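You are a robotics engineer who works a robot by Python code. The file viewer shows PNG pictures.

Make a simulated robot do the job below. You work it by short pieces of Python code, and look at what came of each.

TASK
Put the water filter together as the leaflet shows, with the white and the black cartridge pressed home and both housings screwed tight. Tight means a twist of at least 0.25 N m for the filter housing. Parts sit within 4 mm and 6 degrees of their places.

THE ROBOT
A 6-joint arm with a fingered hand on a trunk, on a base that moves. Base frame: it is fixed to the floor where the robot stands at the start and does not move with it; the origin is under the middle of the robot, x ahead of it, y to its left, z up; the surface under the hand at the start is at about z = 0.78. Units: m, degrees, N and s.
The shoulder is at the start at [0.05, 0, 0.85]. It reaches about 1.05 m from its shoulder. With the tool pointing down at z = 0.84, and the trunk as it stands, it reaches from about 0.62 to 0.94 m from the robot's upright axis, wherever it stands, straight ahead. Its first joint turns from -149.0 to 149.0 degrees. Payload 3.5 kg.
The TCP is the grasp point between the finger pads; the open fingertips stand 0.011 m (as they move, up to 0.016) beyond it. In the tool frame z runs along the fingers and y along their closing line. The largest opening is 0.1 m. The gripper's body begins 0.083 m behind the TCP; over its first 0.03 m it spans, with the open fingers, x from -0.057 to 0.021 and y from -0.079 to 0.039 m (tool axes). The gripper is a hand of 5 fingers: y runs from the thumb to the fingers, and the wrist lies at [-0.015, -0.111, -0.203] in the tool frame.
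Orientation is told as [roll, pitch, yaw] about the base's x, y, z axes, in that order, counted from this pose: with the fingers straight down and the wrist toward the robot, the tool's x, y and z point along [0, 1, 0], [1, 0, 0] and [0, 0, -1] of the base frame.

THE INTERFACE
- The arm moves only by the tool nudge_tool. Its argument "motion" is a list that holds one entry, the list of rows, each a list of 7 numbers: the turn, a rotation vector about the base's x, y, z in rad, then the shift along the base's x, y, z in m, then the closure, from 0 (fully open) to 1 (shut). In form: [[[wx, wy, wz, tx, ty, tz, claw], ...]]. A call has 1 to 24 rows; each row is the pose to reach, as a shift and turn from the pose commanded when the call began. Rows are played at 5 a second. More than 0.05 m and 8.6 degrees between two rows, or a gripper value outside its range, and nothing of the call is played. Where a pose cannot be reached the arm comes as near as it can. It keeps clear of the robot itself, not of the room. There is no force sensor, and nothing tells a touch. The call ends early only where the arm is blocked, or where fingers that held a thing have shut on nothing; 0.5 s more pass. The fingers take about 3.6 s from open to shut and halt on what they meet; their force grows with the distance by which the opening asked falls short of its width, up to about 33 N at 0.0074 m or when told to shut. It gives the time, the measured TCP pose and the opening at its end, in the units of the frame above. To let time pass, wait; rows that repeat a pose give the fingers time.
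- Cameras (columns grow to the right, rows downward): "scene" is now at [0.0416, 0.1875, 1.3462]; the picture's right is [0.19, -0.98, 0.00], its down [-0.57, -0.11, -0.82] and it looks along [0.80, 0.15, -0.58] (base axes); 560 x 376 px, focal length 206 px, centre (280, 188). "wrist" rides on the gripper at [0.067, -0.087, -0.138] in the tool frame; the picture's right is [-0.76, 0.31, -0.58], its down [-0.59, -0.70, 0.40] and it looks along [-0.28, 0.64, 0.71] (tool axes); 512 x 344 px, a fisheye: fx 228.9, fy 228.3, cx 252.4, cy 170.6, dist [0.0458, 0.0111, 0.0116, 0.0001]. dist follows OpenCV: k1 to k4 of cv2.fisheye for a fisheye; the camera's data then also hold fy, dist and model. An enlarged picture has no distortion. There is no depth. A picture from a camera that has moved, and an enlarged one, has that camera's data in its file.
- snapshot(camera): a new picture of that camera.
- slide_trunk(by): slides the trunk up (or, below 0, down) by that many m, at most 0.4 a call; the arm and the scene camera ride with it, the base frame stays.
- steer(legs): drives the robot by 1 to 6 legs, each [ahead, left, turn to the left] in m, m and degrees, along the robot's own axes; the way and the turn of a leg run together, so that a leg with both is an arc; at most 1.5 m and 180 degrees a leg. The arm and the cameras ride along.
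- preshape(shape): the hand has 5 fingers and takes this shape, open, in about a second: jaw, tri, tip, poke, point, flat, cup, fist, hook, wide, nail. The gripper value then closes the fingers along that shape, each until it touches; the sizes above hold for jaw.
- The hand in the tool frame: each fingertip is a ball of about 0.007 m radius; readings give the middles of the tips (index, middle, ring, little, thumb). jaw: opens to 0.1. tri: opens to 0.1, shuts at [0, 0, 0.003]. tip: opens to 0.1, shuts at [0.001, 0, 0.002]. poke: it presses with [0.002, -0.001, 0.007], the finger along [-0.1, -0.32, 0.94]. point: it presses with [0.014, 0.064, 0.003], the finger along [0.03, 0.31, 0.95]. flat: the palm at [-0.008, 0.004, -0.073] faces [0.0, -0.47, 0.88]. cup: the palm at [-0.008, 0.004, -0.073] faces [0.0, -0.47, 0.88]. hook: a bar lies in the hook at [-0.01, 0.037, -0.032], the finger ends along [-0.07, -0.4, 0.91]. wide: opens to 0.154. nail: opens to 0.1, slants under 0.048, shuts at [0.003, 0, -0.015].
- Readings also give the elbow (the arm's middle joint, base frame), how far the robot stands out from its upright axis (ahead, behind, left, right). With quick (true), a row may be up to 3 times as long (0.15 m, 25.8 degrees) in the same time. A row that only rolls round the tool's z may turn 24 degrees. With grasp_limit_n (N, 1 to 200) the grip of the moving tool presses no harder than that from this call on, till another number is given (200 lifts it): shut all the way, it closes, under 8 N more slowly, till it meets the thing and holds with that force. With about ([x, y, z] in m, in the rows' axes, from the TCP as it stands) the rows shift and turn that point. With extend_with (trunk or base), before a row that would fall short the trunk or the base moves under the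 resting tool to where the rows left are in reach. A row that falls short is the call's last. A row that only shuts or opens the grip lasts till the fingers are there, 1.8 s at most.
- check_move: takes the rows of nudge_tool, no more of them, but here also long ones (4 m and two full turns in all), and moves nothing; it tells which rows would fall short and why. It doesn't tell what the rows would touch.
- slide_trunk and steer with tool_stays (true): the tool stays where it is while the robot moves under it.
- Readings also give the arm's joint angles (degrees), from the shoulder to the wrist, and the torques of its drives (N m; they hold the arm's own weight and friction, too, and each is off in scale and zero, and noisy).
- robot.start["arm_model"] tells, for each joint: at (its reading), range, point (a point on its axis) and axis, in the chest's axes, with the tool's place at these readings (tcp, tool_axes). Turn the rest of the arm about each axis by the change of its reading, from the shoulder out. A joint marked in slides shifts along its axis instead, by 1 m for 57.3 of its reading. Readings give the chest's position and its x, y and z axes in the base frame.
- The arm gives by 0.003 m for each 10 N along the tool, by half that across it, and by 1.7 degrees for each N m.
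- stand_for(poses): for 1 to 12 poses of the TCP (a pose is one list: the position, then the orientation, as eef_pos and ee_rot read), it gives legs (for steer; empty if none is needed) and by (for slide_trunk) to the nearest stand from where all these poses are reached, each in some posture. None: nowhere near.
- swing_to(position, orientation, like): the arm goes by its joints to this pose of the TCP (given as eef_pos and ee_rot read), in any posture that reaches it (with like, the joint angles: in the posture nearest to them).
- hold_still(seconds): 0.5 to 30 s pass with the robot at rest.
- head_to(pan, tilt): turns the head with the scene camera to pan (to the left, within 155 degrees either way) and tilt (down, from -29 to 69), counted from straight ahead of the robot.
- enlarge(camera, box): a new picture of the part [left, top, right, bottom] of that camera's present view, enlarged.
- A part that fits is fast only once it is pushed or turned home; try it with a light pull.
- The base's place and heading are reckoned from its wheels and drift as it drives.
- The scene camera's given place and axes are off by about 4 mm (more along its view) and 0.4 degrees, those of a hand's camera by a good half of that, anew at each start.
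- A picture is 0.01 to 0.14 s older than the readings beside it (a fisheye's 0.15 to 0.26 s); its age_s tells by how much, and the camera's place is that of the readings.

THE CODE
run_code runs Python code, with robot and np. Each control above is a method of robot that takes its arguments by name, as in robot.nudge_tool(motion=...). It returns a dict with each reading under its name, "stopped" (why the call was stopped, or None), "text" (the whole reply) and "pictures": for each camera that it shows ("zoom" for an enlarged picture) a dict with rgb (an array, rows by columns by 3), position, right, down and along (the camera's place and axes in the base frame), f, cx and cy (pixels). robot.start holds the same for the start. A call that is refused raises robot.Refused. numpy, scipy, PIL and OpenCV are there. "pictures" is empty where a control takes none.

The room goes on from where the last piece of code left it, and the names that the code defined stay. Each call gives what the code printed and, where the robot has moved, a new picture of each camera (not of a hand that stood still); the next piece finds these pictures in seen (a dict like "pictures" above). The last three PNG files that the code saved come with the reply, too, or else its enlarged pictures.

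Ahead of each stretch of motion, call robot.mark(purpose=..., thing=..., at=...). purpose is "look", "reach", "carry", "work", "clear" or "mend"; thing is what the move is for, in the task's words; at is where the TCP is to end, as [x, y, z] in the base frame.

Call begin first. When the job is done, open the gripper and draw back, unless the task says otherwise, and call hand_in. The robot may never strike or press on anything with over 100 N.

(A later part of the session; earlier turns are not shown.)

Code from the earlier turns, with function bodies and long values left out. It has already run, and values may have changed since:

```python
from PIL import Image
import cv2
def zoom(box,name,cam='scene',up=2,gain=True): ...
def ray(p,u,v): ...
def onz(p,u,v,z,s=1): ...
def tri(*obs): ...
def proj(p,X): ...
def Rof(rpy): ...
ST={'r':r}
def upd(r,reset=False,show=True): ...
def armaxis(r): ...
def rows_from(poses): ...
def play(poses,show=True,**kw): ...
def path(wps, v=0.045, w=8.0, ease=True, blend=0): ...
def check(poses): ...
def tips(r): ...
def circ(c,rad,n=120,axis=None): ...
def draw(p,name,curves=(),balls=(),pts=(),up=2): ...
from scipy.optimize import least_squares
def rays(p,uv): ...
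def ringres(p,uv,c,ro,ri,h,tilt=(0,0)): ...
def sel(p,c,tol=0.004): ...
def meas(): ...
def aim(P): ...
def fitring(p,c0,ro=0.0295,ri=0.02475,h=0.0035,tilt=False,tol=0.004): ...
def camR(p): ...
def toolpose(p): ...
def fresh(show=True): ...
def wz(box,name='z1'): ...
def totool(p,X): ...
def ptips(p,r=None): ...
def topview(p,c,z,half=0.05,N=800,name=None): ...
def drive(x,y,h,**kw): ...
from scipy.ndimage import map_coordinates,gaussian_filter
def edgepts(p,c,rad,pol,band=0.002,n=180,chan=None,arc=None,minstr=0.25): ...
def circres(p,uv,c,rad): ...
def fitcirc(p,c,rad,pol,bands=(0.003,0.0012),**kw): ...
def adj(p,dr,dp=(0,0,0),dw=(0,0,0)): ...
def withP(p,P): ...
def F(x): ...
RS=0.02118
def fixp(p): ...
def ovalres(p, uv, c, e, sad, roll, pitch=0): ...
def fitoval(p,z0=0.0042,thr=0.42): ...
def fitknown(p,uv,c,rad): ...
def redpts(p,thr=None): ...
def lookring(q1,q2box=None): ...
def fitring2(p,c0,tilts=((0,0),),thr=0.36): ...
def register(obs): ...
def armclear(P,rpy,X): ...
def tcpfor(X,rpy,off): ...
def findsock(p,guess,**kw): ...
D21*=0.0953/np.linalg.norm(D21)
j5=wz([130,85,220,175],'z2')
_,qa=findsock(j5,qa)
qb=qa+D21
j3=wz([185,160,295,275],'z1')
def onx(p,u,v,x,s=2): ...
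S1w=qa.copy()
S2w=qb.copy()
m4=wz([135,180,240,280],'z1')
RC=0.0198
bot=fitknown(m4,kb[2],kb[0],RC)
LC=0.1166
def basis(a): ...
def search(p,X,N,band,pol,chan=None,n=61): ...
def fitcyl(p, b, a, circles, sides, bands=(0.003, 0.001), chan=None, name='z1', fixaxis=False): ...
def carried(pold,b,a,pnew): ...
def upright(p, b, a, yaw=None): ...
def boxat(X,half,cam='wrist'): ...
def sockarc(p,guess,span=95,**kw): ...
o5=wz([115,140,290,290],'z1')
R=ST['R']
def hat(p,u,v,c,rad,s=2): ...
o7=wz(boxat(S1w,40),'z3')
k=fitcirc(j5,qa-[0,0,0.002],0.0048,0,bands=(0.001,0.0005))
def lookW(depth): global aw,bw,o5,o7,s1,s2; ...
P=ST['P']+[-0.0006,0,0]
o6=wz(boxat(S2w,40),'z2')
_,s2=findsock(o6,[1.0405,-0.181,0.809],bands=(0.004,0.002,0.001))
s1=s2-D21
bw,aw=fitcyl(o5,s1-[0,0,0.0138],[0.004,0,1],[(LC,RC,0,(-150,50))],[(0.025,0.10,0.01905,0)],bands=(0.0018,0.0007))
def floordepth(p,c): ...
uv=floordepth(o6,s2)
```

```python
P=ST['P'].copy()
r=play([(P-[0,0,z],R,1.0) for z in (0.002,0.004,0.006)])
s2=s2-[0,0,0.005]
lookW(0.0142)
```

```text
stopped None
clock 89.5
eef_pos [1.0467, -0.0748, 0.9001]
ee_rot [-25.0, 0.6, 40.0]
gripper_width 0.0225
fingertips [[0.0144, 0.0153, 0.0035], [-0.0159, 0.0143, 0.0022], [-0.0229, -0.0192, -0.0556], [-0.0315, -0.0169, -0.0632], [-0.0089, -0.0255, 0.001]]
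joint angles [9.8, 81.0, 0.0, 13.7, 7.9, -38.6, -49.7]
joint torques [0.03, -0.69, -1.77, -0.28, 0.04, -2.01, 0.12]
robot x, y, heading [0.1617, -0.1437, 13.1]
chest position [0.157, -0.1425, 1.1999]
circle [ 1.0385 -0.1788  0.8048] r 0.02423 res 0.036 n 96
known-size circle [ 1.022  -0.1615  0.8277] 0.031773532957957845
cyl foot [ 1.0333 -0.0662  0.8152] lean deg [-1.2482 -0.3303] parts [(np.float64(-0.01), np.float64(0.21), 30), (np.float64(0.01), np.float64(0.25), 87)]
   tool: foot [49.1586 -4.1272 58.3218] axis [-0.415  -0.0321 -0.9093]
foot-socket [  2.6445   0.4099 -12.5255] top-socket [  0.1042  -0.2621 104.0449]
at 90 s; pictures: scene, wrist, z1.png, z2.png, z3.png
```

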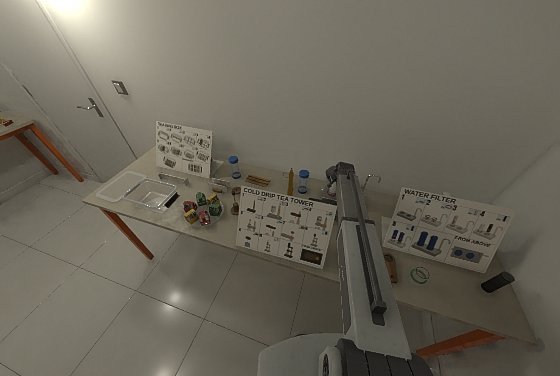

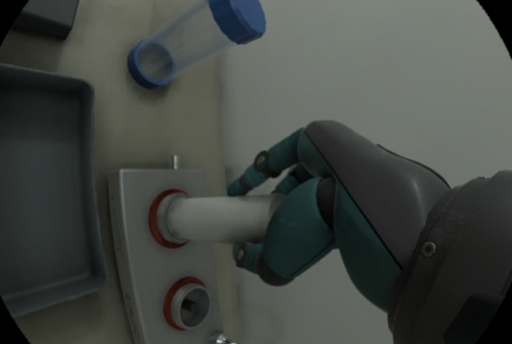

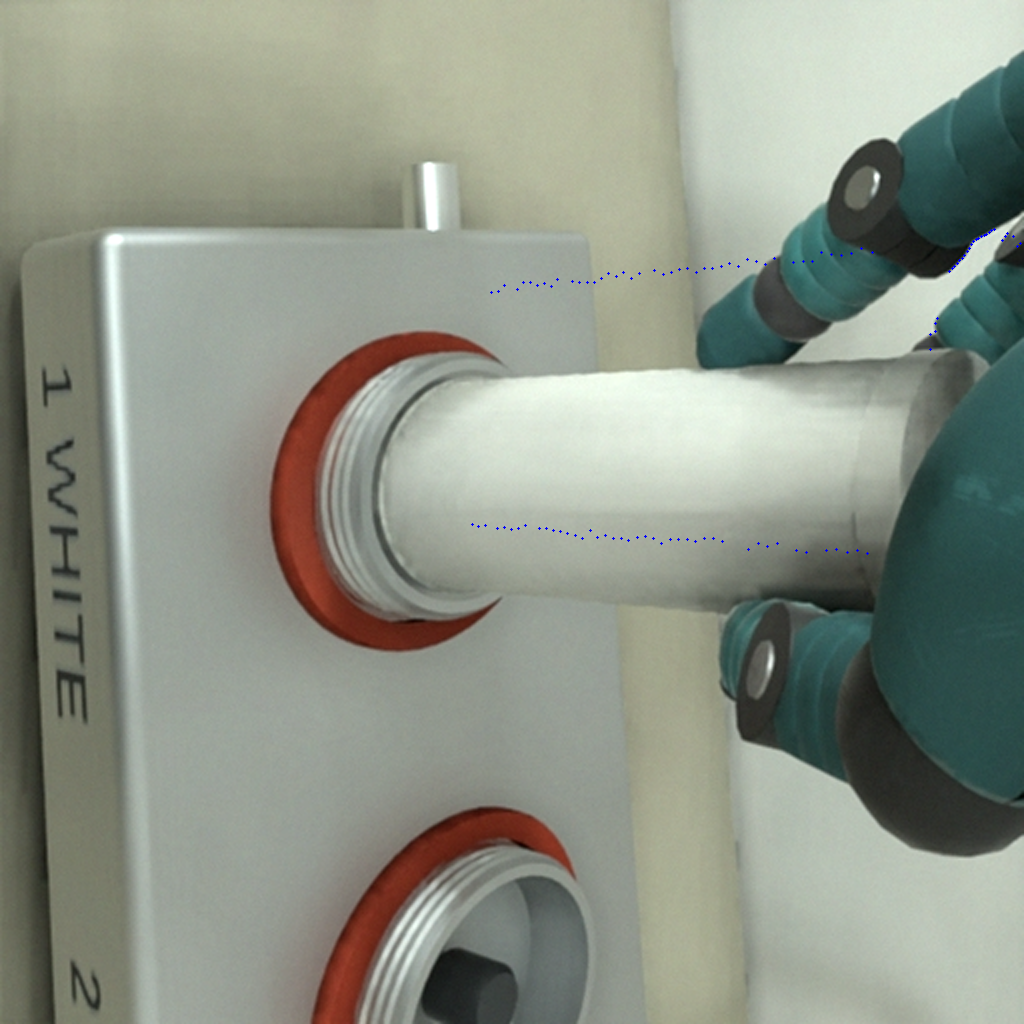

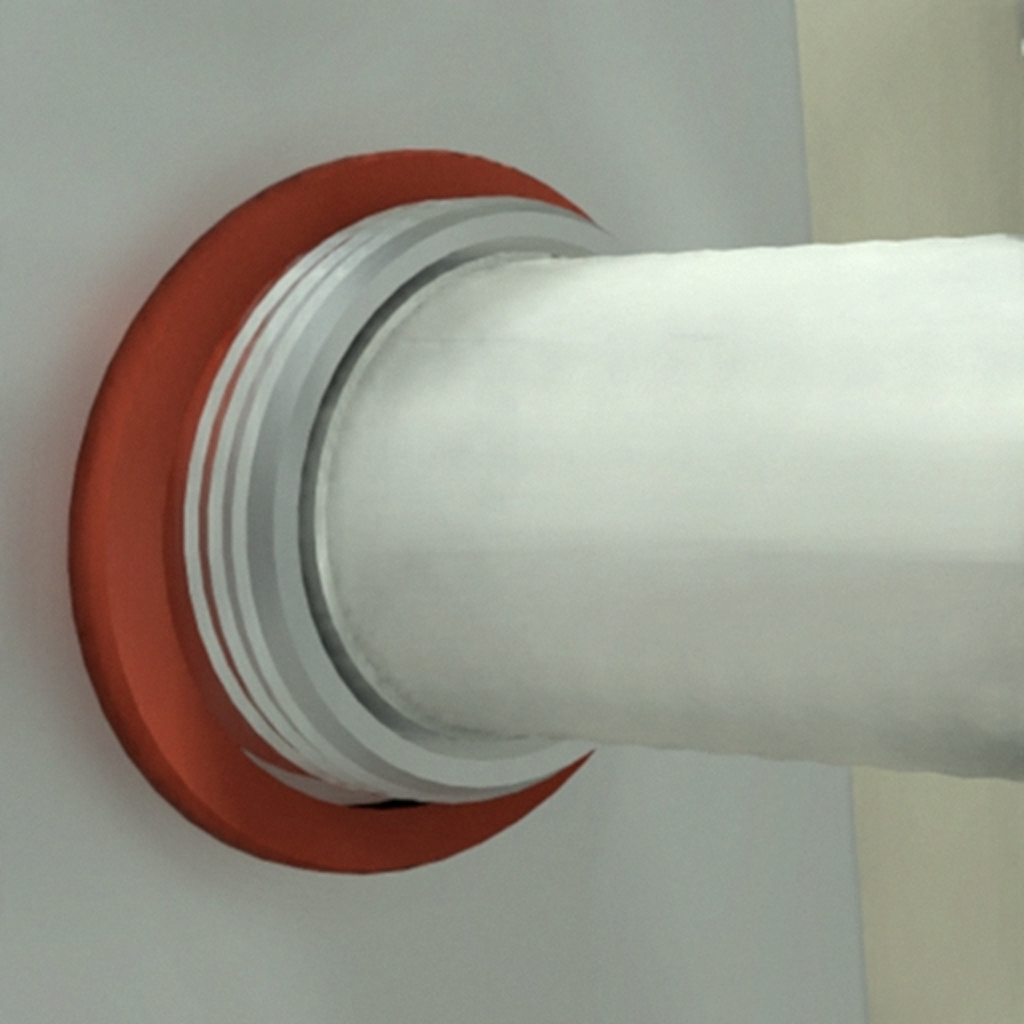

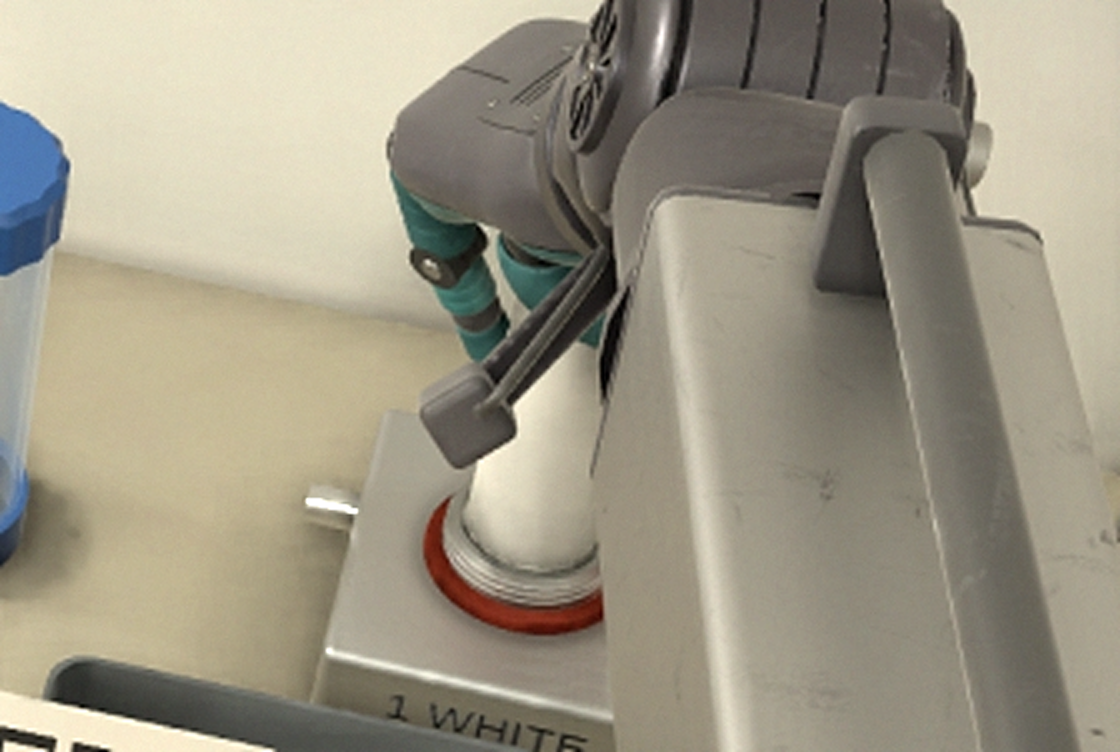

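```python
P=ST['P'].copy();print(P)
r=play([(P+[0,0,z],R,1.0) for z in (0.004,0.008,0.012,0.015,0.017)],grasp_limit_n=20)
o7=wz(boxat(S1w,40),'z2');zoom(boxat(S1w+[0,0,0.05],28,'scene'),'z3');
```

```text
[ 1.0499 -0.0782  0.8888]
stopped None
clock 91.0
eef_pos [1.0469, -0.0765, 0.9012]
ee_rot [-24.8, 1.3, 40.2]
gripper_width 0.0243
fingertips [[0.01, 0.0195, 0.0042], [-0.0088, 0.0169, 0.0041], [-0.0229, -0.0192, -0.0556], [-0.0315, -0.0169, -0.0632], [-0.0067, -0.0269, 0.0023]]
joint angles [9.9, 81.6, 0.0, 13.7, 7.6, -39.6, -49.6]
joint torques [-1.58, 24.92, -1.65, -6.82, 0.5, 1.55, 0.24]
robot x, y, heading [0.1616, -0.1437, 13.1]
chest position [0.1612, -0.1424, 1.2006]
at 91 s; pictures: scene, wrist, z2.png, z3.png
```

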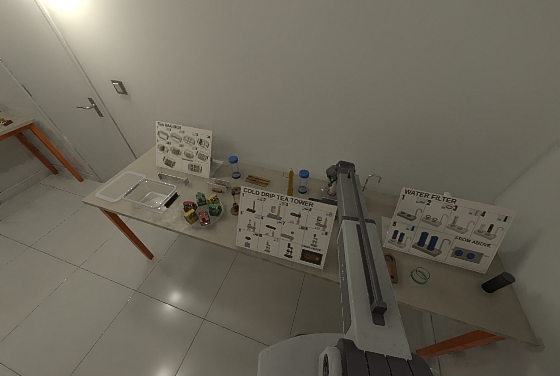

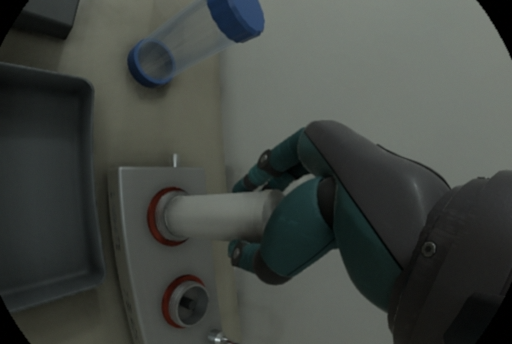

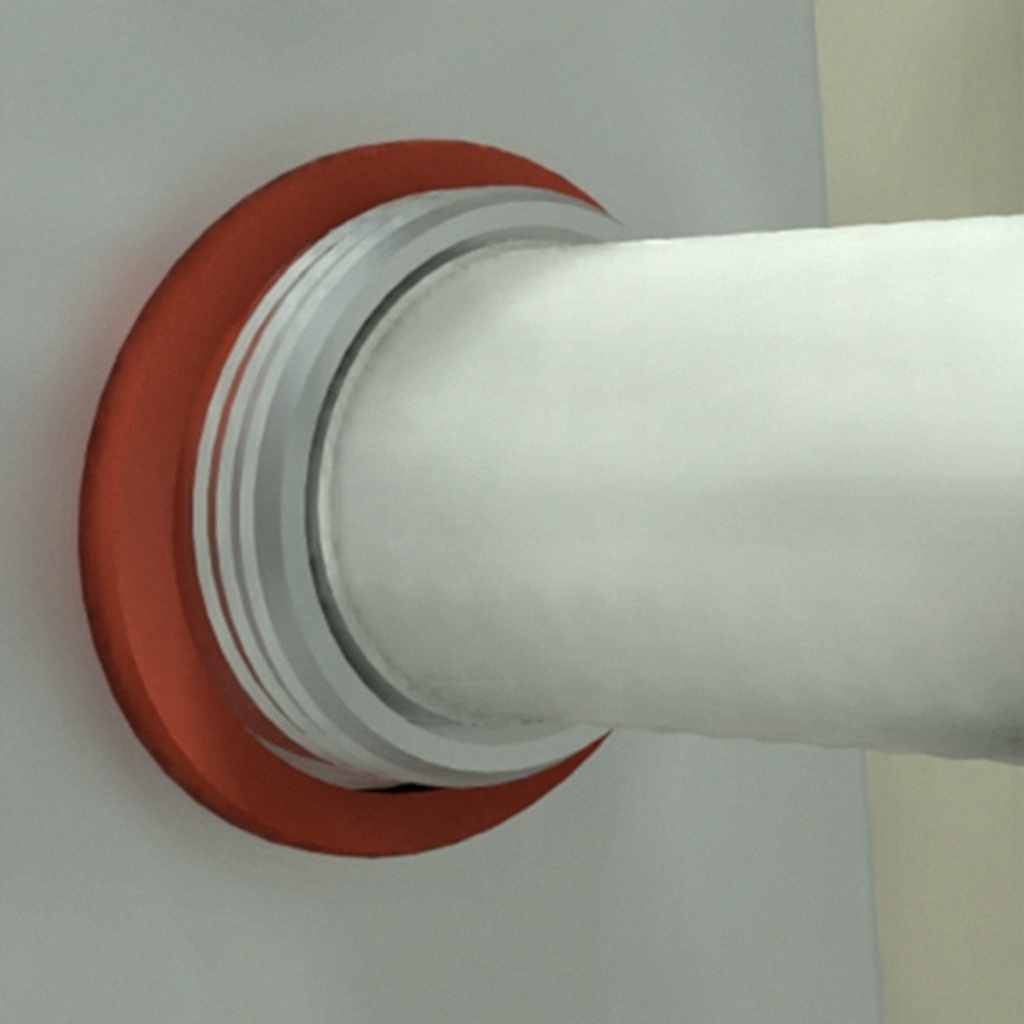

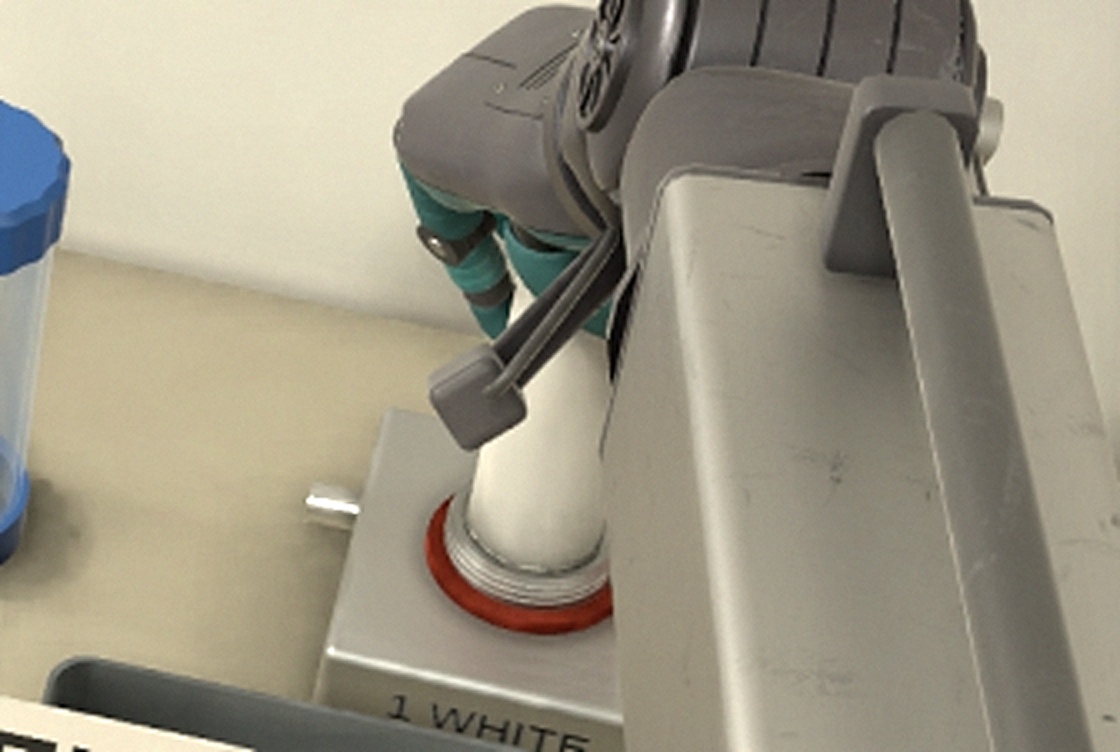

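```python
robot.mark(purpose="clear", thing="white cartridge", at=[1.045,-0.075,1.0])
P=ST['P']-[0,0,0.003];R=ST['R']
r=play([(P,R,1.0),(P,R,0.4)]+[(P+d,R,0.4) for d in ([0,0,0.008],[0,0,0.025],[-0.002,0.002,0.055],[-0.004,0.003,0.095])])
p1=wz(boxat((S1w+S2w)/2+[0,0,0.04],65),'z1')
_,s2=findsock(p1,S2w,bands=(0.004,0.002,0.001));s1=s2-D21
bw,aw=fitcyl(p1,s1-[0,0,0.0138],[0,0,1],[(LC,RC,0,(-180,180))],[(0.025,0.10,0.01905,0)],bands=(0.0018,0.0007));print('foot-socket',(bw-s1)*1000)
Bc=np.array([0.661,-0.745,0.898]);RB=[0,0,-40]
ps=path([([1.02,-0.12,1.10],[-18,0,28],None),([0.95,-0.33,1.13],[-8,0,0],None),([0.80,-0.60,1.13],[0,0,-28],None),([0.68,-0.725,1.10],RB,None),(Bc+[0,0,0.13],None,None),(Bc+[0,0,0.055],None,None)],blend=1)
print(len(ps));check(ps)
```

```text
stopped None
clock 93.9
eef_pos [1.0421, -0.0731, 0.9945]
ee_rot [-24.8, 1.2, 40.1]
gripper_width 0.061
fingertips [[0.0086, 0.0375, 0.0044], [-0.0086, 0.0369, 0.0043], [-0.0236, -0.0162, -0.0413], [-0.0324, -0.0157, -0.0485], [-0.0003, -0.0377, 0.0026]]
joint angles [9.6, 88.9, 0.0, 13.0, 6.4, -46.9, -47.9]
joint torques [-1.06, 20.02, -1.86, -1.47, 0.21, 1.14, 0.16]
robot x, y, heading [0.1616, -0.1437, 13.1]
chest position [0.1587, -0.1418, 1.1992]
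circle [ 1.04   -0.1794  0.826 ] r 0.02148 res 0.024 n 180
known-size circle [ 1.0381 -0.1774  0.8298] 0.02394445289529909
cyl foot [ 1.0463 -0.0824  0.8169] lean deg [-0.179   1.2384] parts [(np.float64(0.0), np.float64(0.03), 88), (np.float64(-0.01), np.float64(0.04), 93)]
   tool: foot [ 70.5825  -0.1938 166.6634] axis [-0.4023 -0.0109 -0.9155]
foot-socket [ -0.4132   0.1776 -12.9004]
23
every row is in reach
fingertips at the last pose, as now bent (base frame): [[0.692, -0.761, 0.946], [0.681, -0.775, 0.946], [0.63, -0.752, 0.991], [0.625, -0.759, 0.998], [0.629, -0.72, 0.948]]
at 94 s; pictures: scene, wrist, z1.png
```

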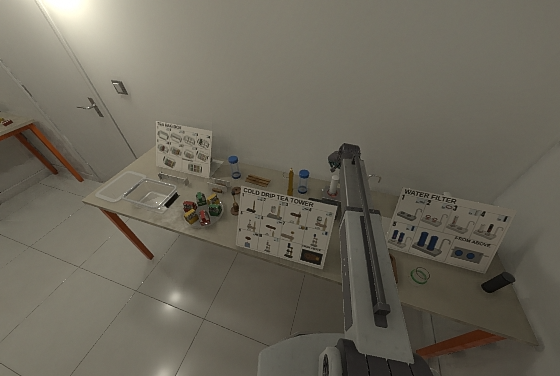

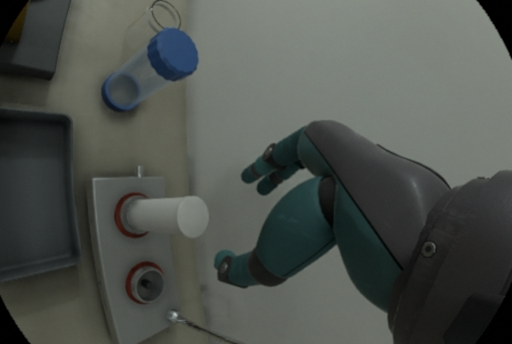

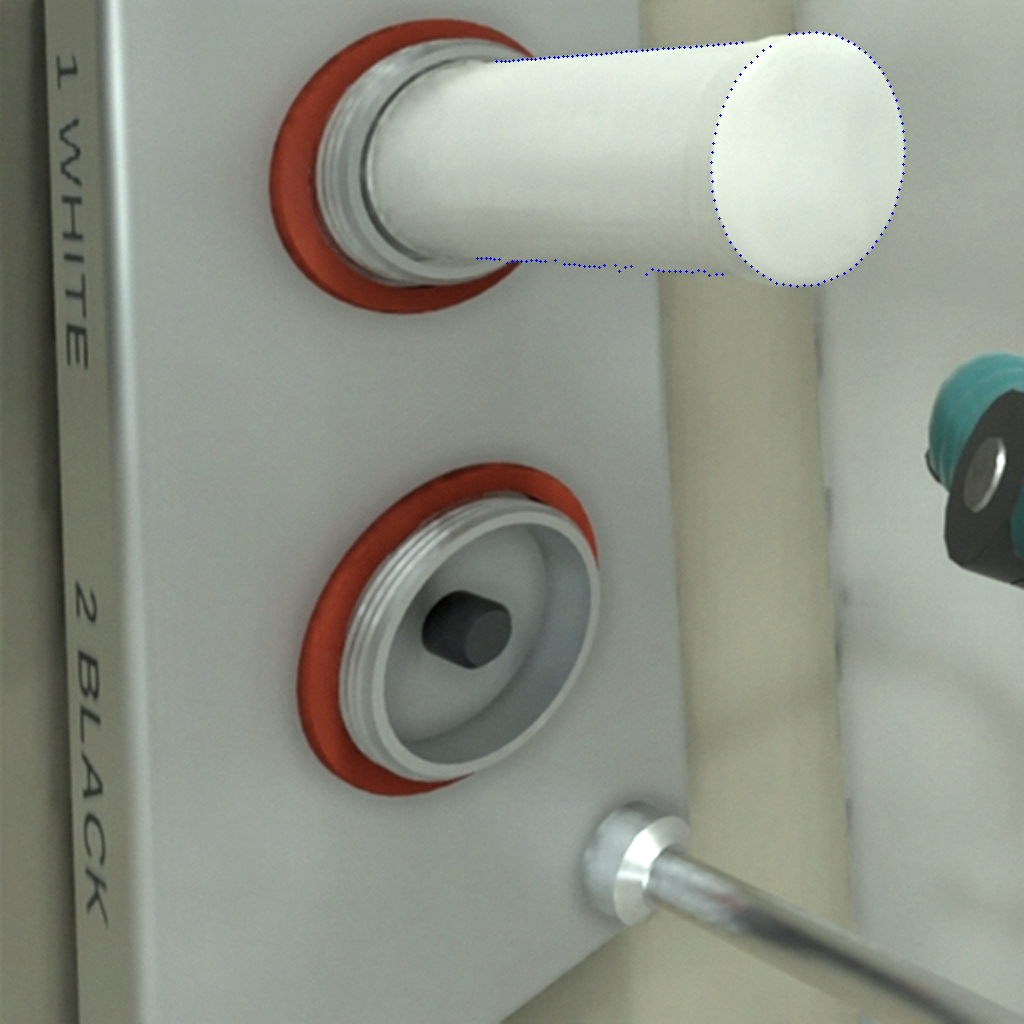

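```python
robot.mark(purpose="reach", thing="black cartridge", at=list(Bc-[0,0,0.012]))
r=play(ps)
p2=wz([135,170,255,290],'z1')
p3=zoom([440,192,496,230],'z2')
p4=zoom([315,165,385,212],'z3')
```

```text
stopped None
clock 99.6
eef_pos [0.6583, -0.7447, 0.9519]
ee_rot [0.4, 0.3, -39.6]
gripper_width 0.061
fingertips [[0.0086, 0.0375, 0.0044], [-0.0086, 0.0369, 0.0043], [-0.0236, -0.0162, -0.0413], [-0.0324, -0.0157, -0.0485], [-0.0003, -0.0377, 0.0026]]
joint angles [70.4, 86.1, 0.0, 10.3, 13.7, -51.6, -22.7]
joint torques [-0.63, 19.24, -1.86, -2.92, 0.35, 0.88, 0.12]
robot x, y, heading [0.1616, -0.1437, 13.1]
chest position [0.1585, -0.1427, 1.2009]
at 100 s; pictures: scene, wrist, z1.png, z2.png, z3.png
```

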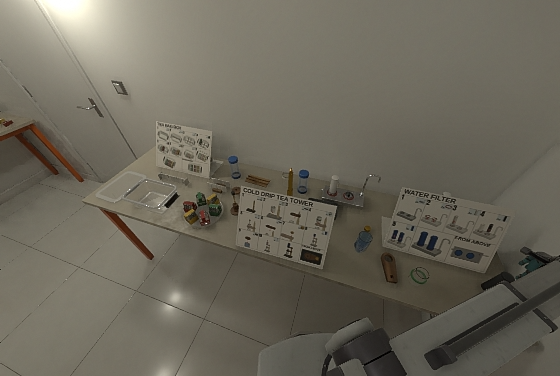

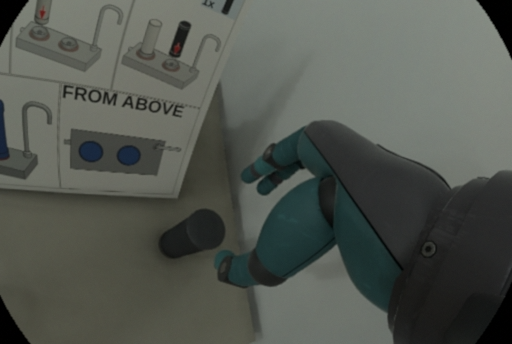

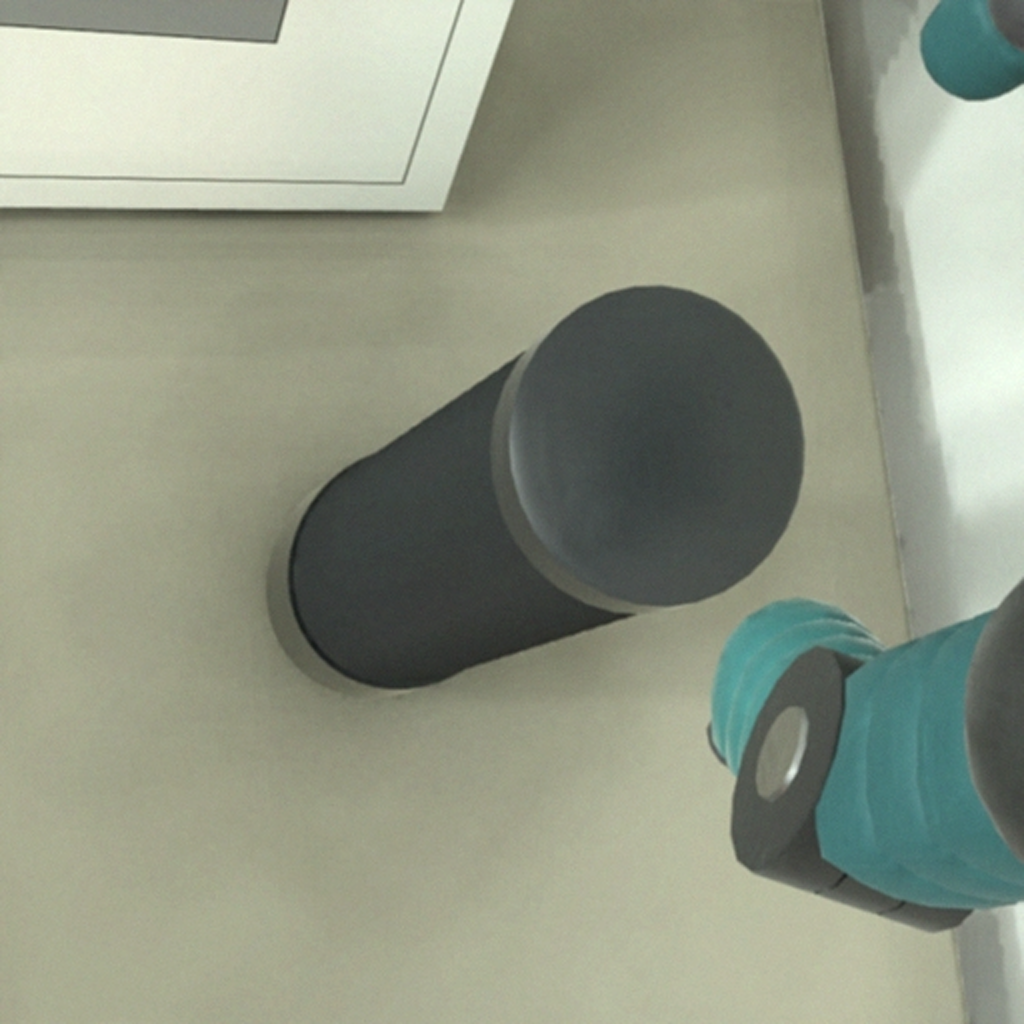

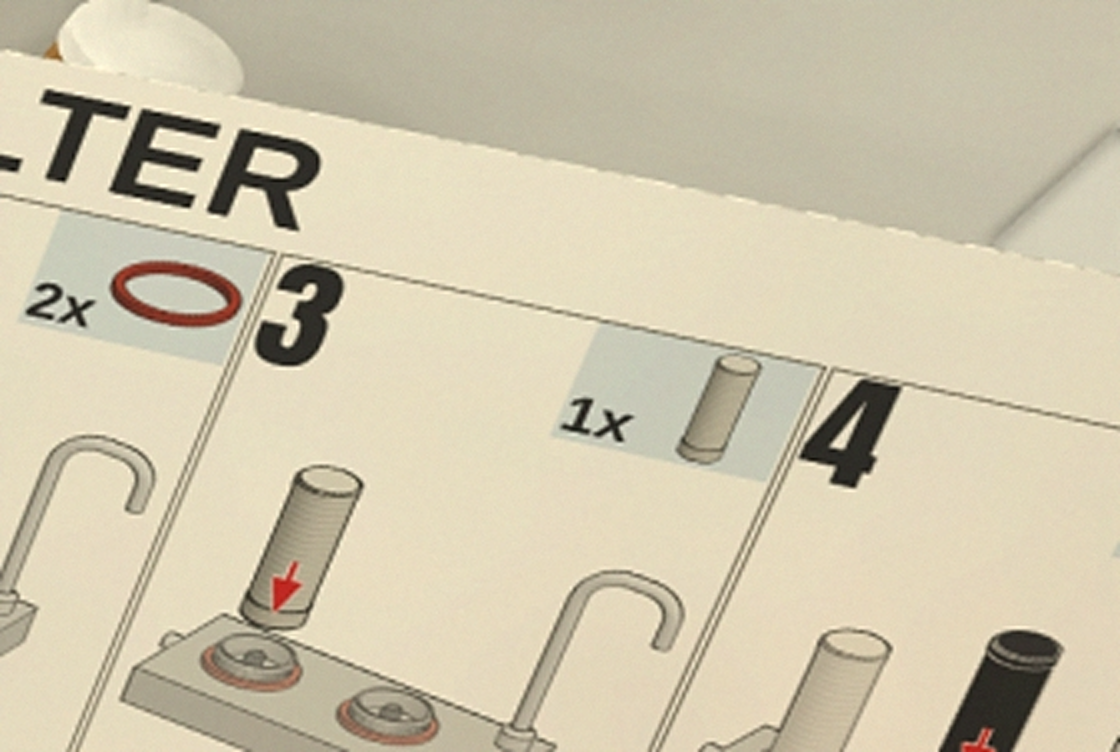

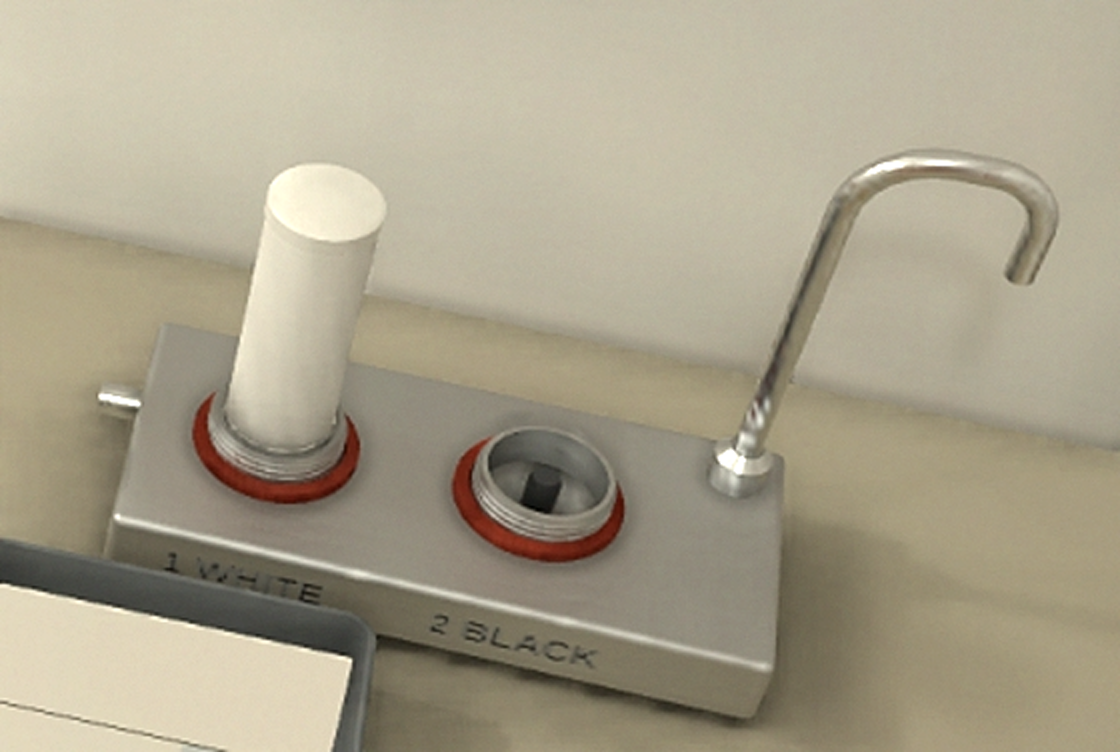

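```python
p5=wz([110,5,210,100],'z1')
BR=onz(p2,443,211,0.7816,2);BL=onz(p2,0,207,0.7816,2);u=(BR-BL)/np.linalg.norm(BR-BL);back=np.cross([0,0,1],u)
o,d=ray(p2,514/2,0);E=o+d*((BR-o)@u)/(d@u);v=(E-BR)/np.linalg.norm(E-BR);print(u,v,np.degrees(np.arcsin(v[2])))
def onleaf(p,a,b,s=2):
    o,d=ray(p,a/s,b/s);n=np.cross(u,v);X=o+d*((BR-o)@n)/(d@n);return (X-BR)@u,(X-BR)@v
cu,cv_=onleaf(p5,470,530);N=1100;half=0.04
U,V=np.meshgrid(np.linspace(cu-half,cu+half,N),np.linspace(cv_+half,cv_-half,N))
q=proj(p5,BR+np.outer(U.ravel(),u)+np.outer(V.ravel(),v)).reshape(N,N,2).astype(np.float32)-0.5
a=cv2.remap(p5['rgb'],q[...,0],q[...,1],cv2.INTER_CUBIC);Image.fromarray(np.clip(a*(240/np.percentile(a,99.5)),0,255).astype(np.uint8)).save('z2.png')
kt=fitcirc(p2,onz(p2,657,446,0.898,2),RC,1,bands=(0.0015,0.0007));topB=fitknown(p2,kt[2],kt[0],RC)
draw(p2,'z3',pts=kt[2],curves=[circ(topB-[0,0,LC],RC,60)])
```

```text
[-0.092  -0.9958  0.    ] [ 0.5071 -0.0468  0.8606] 59.38333774592187
circle [ 0.6614 -0.7337  0.898 ] r 0.01967 res 0.020 n 148
known-size circle [ 0.6615 -0.7343  0.8968] 0.020559188517826205
at 100 s; pictures: z1.png, z2.png, z3.png
```

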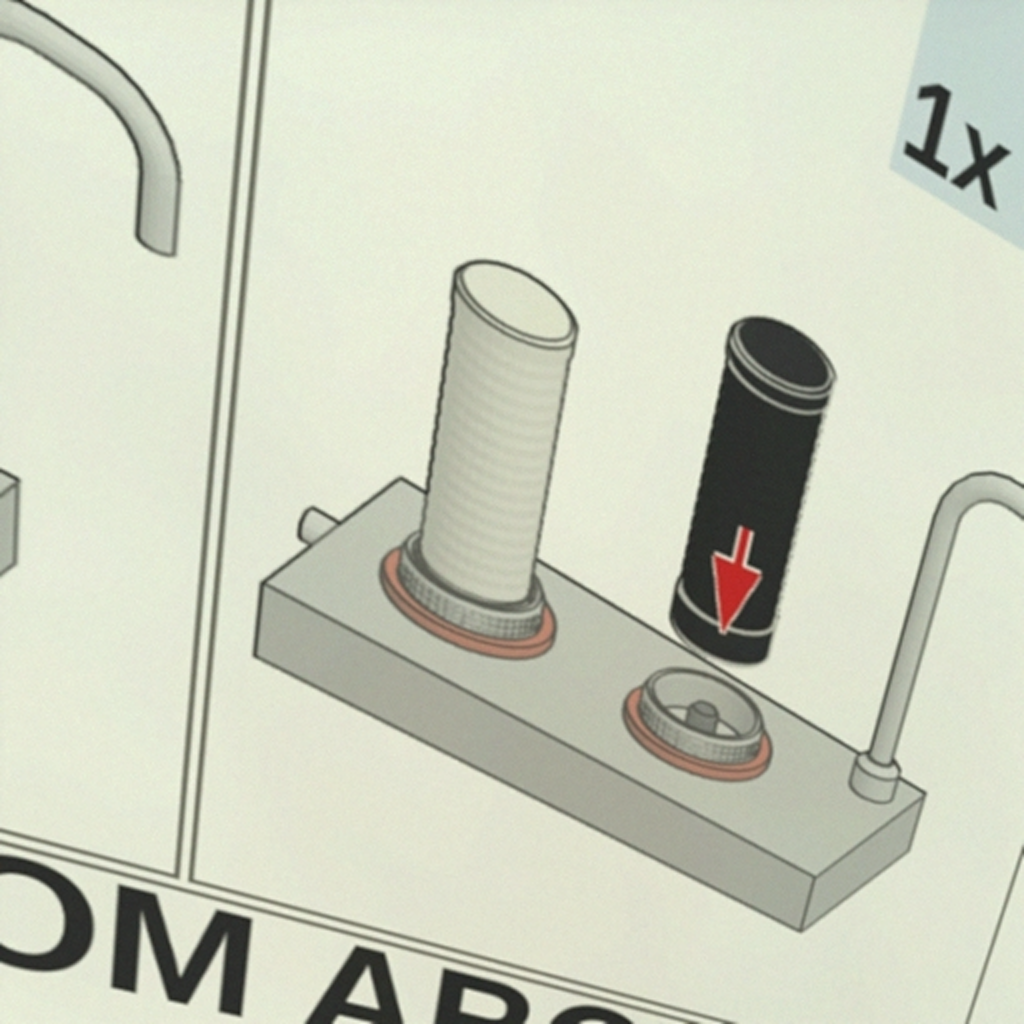

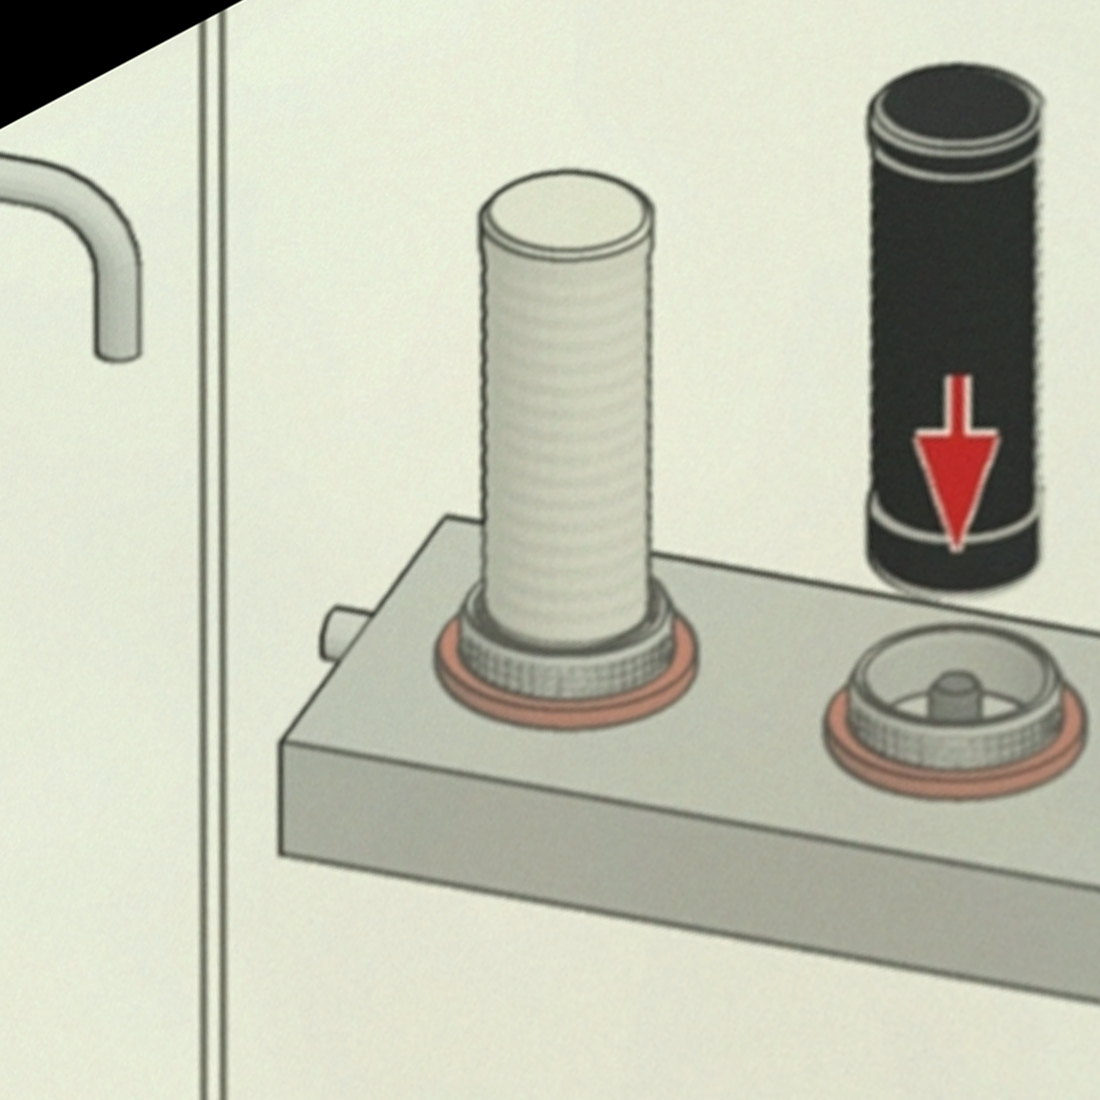

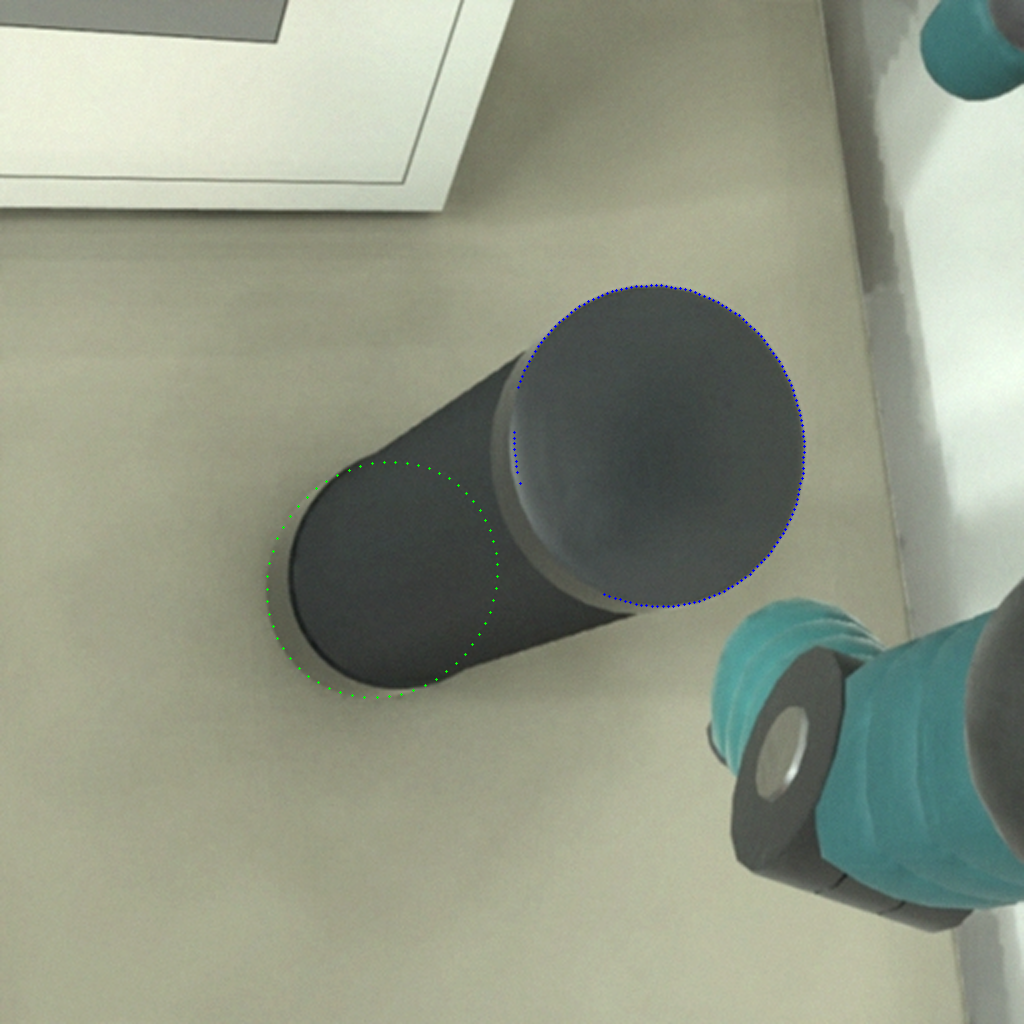

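```python
from scipy.signal import find_peaks
gI=gaussian_filter(a.astype(float).mean(2),1.0)
def prof(v,sg=-1,prom=3):
    pk,_=find_peaks(sg*v,prominence=prom);return [round(float(i+0.5*(v[i-1]-v[i+1])/(v[i-1]-2*v[i]+v[i+1])),1) for i in pk]
print('white col dark',prof(gI[:,560:574].mean(1)))
print('black col dark',prof(gI[:,950:962].mean(1)));print('black col light',prof(gI[:,950:962].mean(1),1))
for y in (214,400,660,673,735): print('row',y,prof(gI[y-3:y+4].mean(0)))
Image.fromarray(cv2.resize(np.clip(a*(240/np.percentile(a,99.5)),0,255).astype(np.uint8)[460:820,420:1100],None,fx=2,fy=2,interpolation=cv2.INTER_CUBIC)).save('z1.png')
print(np.round(gI[585:610,950:962].mean(1)))
p6=zoom(boxat(S1w+[0,-0.03,0.05],24,'scene'),'z2')
```

```text
white col dark [171.6, 249.9, 260.0, 299.7, 322.8, 348.2, 370.7, 393.3, 415.3, 460.3, 483.7, 506.7, 528.4, 549.7, 619.0, 651.6, 700.2, 709.8, 727.9, 792.8, 904.4]
black col dark [67.9, 147.9, 168.7, 286.8, 515.9, 585.2, 608.4, 626.9, 674.0, 693.2, 722.4, 770.4, 780.3, 797.5, 863.2, 974.7]
black col light [142.9, 153.0, 177.3, 380.7, 546.7, 600.2, 616.8, 637.2, 684.2, 701.0, 732.3, 775.3, 788.2, 808.2, 872.4]
row 214 [55.9, 119.4, 202.4, 221.7, 481.3, 650.9, 875.5, 1028.7]
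row 400 [202.6, 221.9, 483.9, 648.1, 938.2, 957.9, 976.4]
row 660 [202.8, 222.2, 337.4, 438.1, 464.4, 495.2, 506.7, 633.5, 669.2, 694.0, 869.2, 1045.2]
row 673 [202.8, 222.3, 330.8, 439.6, 474.8, 495.4, 506.9, 519.2, 531.1, 558.9, 571.1, 597.9, 611.7, 623.1, 633.8, 660.2, 683.8, 693.6, 853.8, 863.2, 962.5, 1045.4, 1056.6]
row 735 [203.0, 222.3, 285.6, 574.8, 828.1, 855.4, 895.5, 1032.4, 1056.6, 1081.9]
[21. 22. 23. 26. 30. 37. 45. 54. 63. 71. 78. 84. 89. 93. 96. 97. 96. 93. 88. 80. 70. 60. 51. 47. 47.]
at 100 s; pictures: z1.png, z2.png
```

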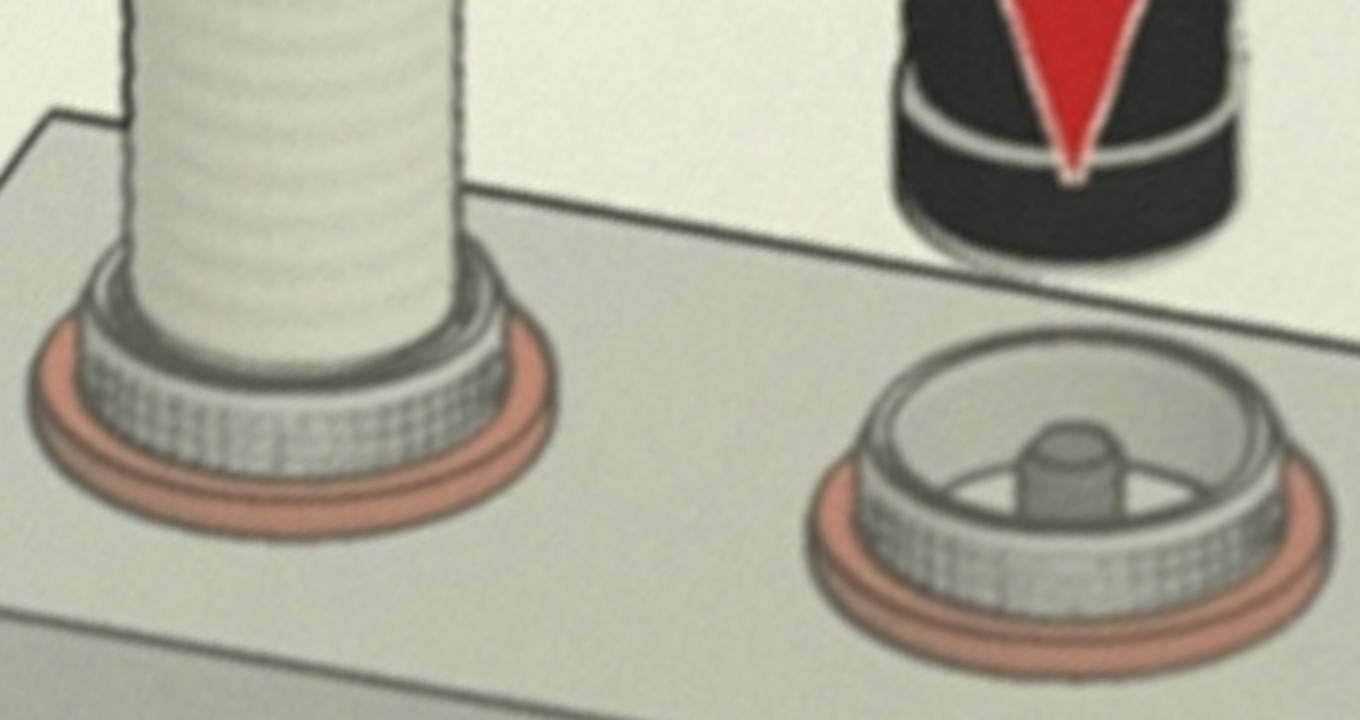

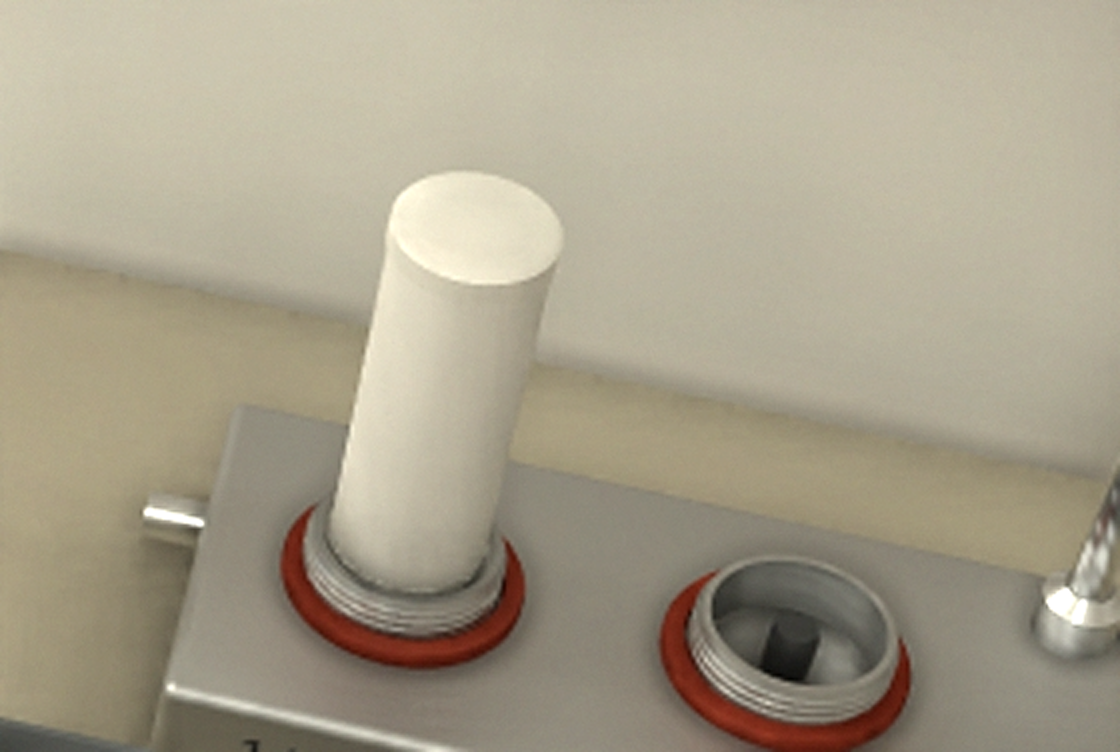

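```python
PINCH=np.array([0.0007,-0.003,0.004])
P=tcpfor(topB-[0,0,0.016],RB,PINCH)
r=play(path([(P+[0,0,0.035],RB,None),(P+[0,0,0.001],None,None)],v=0.02))
q1_=wz([165,150,300,285],'z1')
BC=[(LC,RC,0,(-180,180))];BS=[(0.025,0.10,0.01905,1)]
bb,ab=fitcyl(q1_,topB-[0,0,LC],[0,0,1],BC+[(0,RC,0,(-70,70))],BS,bands=(0.003,0.0012,0.0007),fixaxis=True)
print(totool(q1_,bb+[0,0,LC-0.016])*1000)
```

```text
stopped None
clock 101.1
eef_pos [0.6618, -0.734, 0.8827]
ee_rot [0.4, 0.3, -39.6]
gripper_width 0.061
fingertips [[0.0086, 0.0375, 0.0044], [-0.0086, 0.0369, 0.0043], [-0.0236, -0.0162, -0.0413], [-0.0324, -0.0157, -0.0485], [-0.0003, -0.0377, 0.0026]]
joint angles [69.8, 80.2, 0.0, 10.4, 14.5, -45.7, -23.8]
joint torques [-0.58, 19.42, -1.82, -5.82, 0.3, 0.89, 0.19]
robot x, y, heading [0.1616, -0.1437, 13.1]
chest position [0.1585, -0.1427, 1.2009]
cyl foot [ 0.6609 -0.7368  0.7803] lean deg [0. 0.] parts [(np.float64(-0.08), np.float64(0.08), 51), (np.float64(0.02), np.float64(0.04), 86), (np.float64(-0.04), np.float64(0.06), 100)]
   tool: foot [ -2.5362  -1.2711 105.4048] axis [ 0.0092 -0.0065 -0.9999]
[-1.6147 -1.9224  4.8112]
at 101 s; pictures: scene, wrist, z1.png
```

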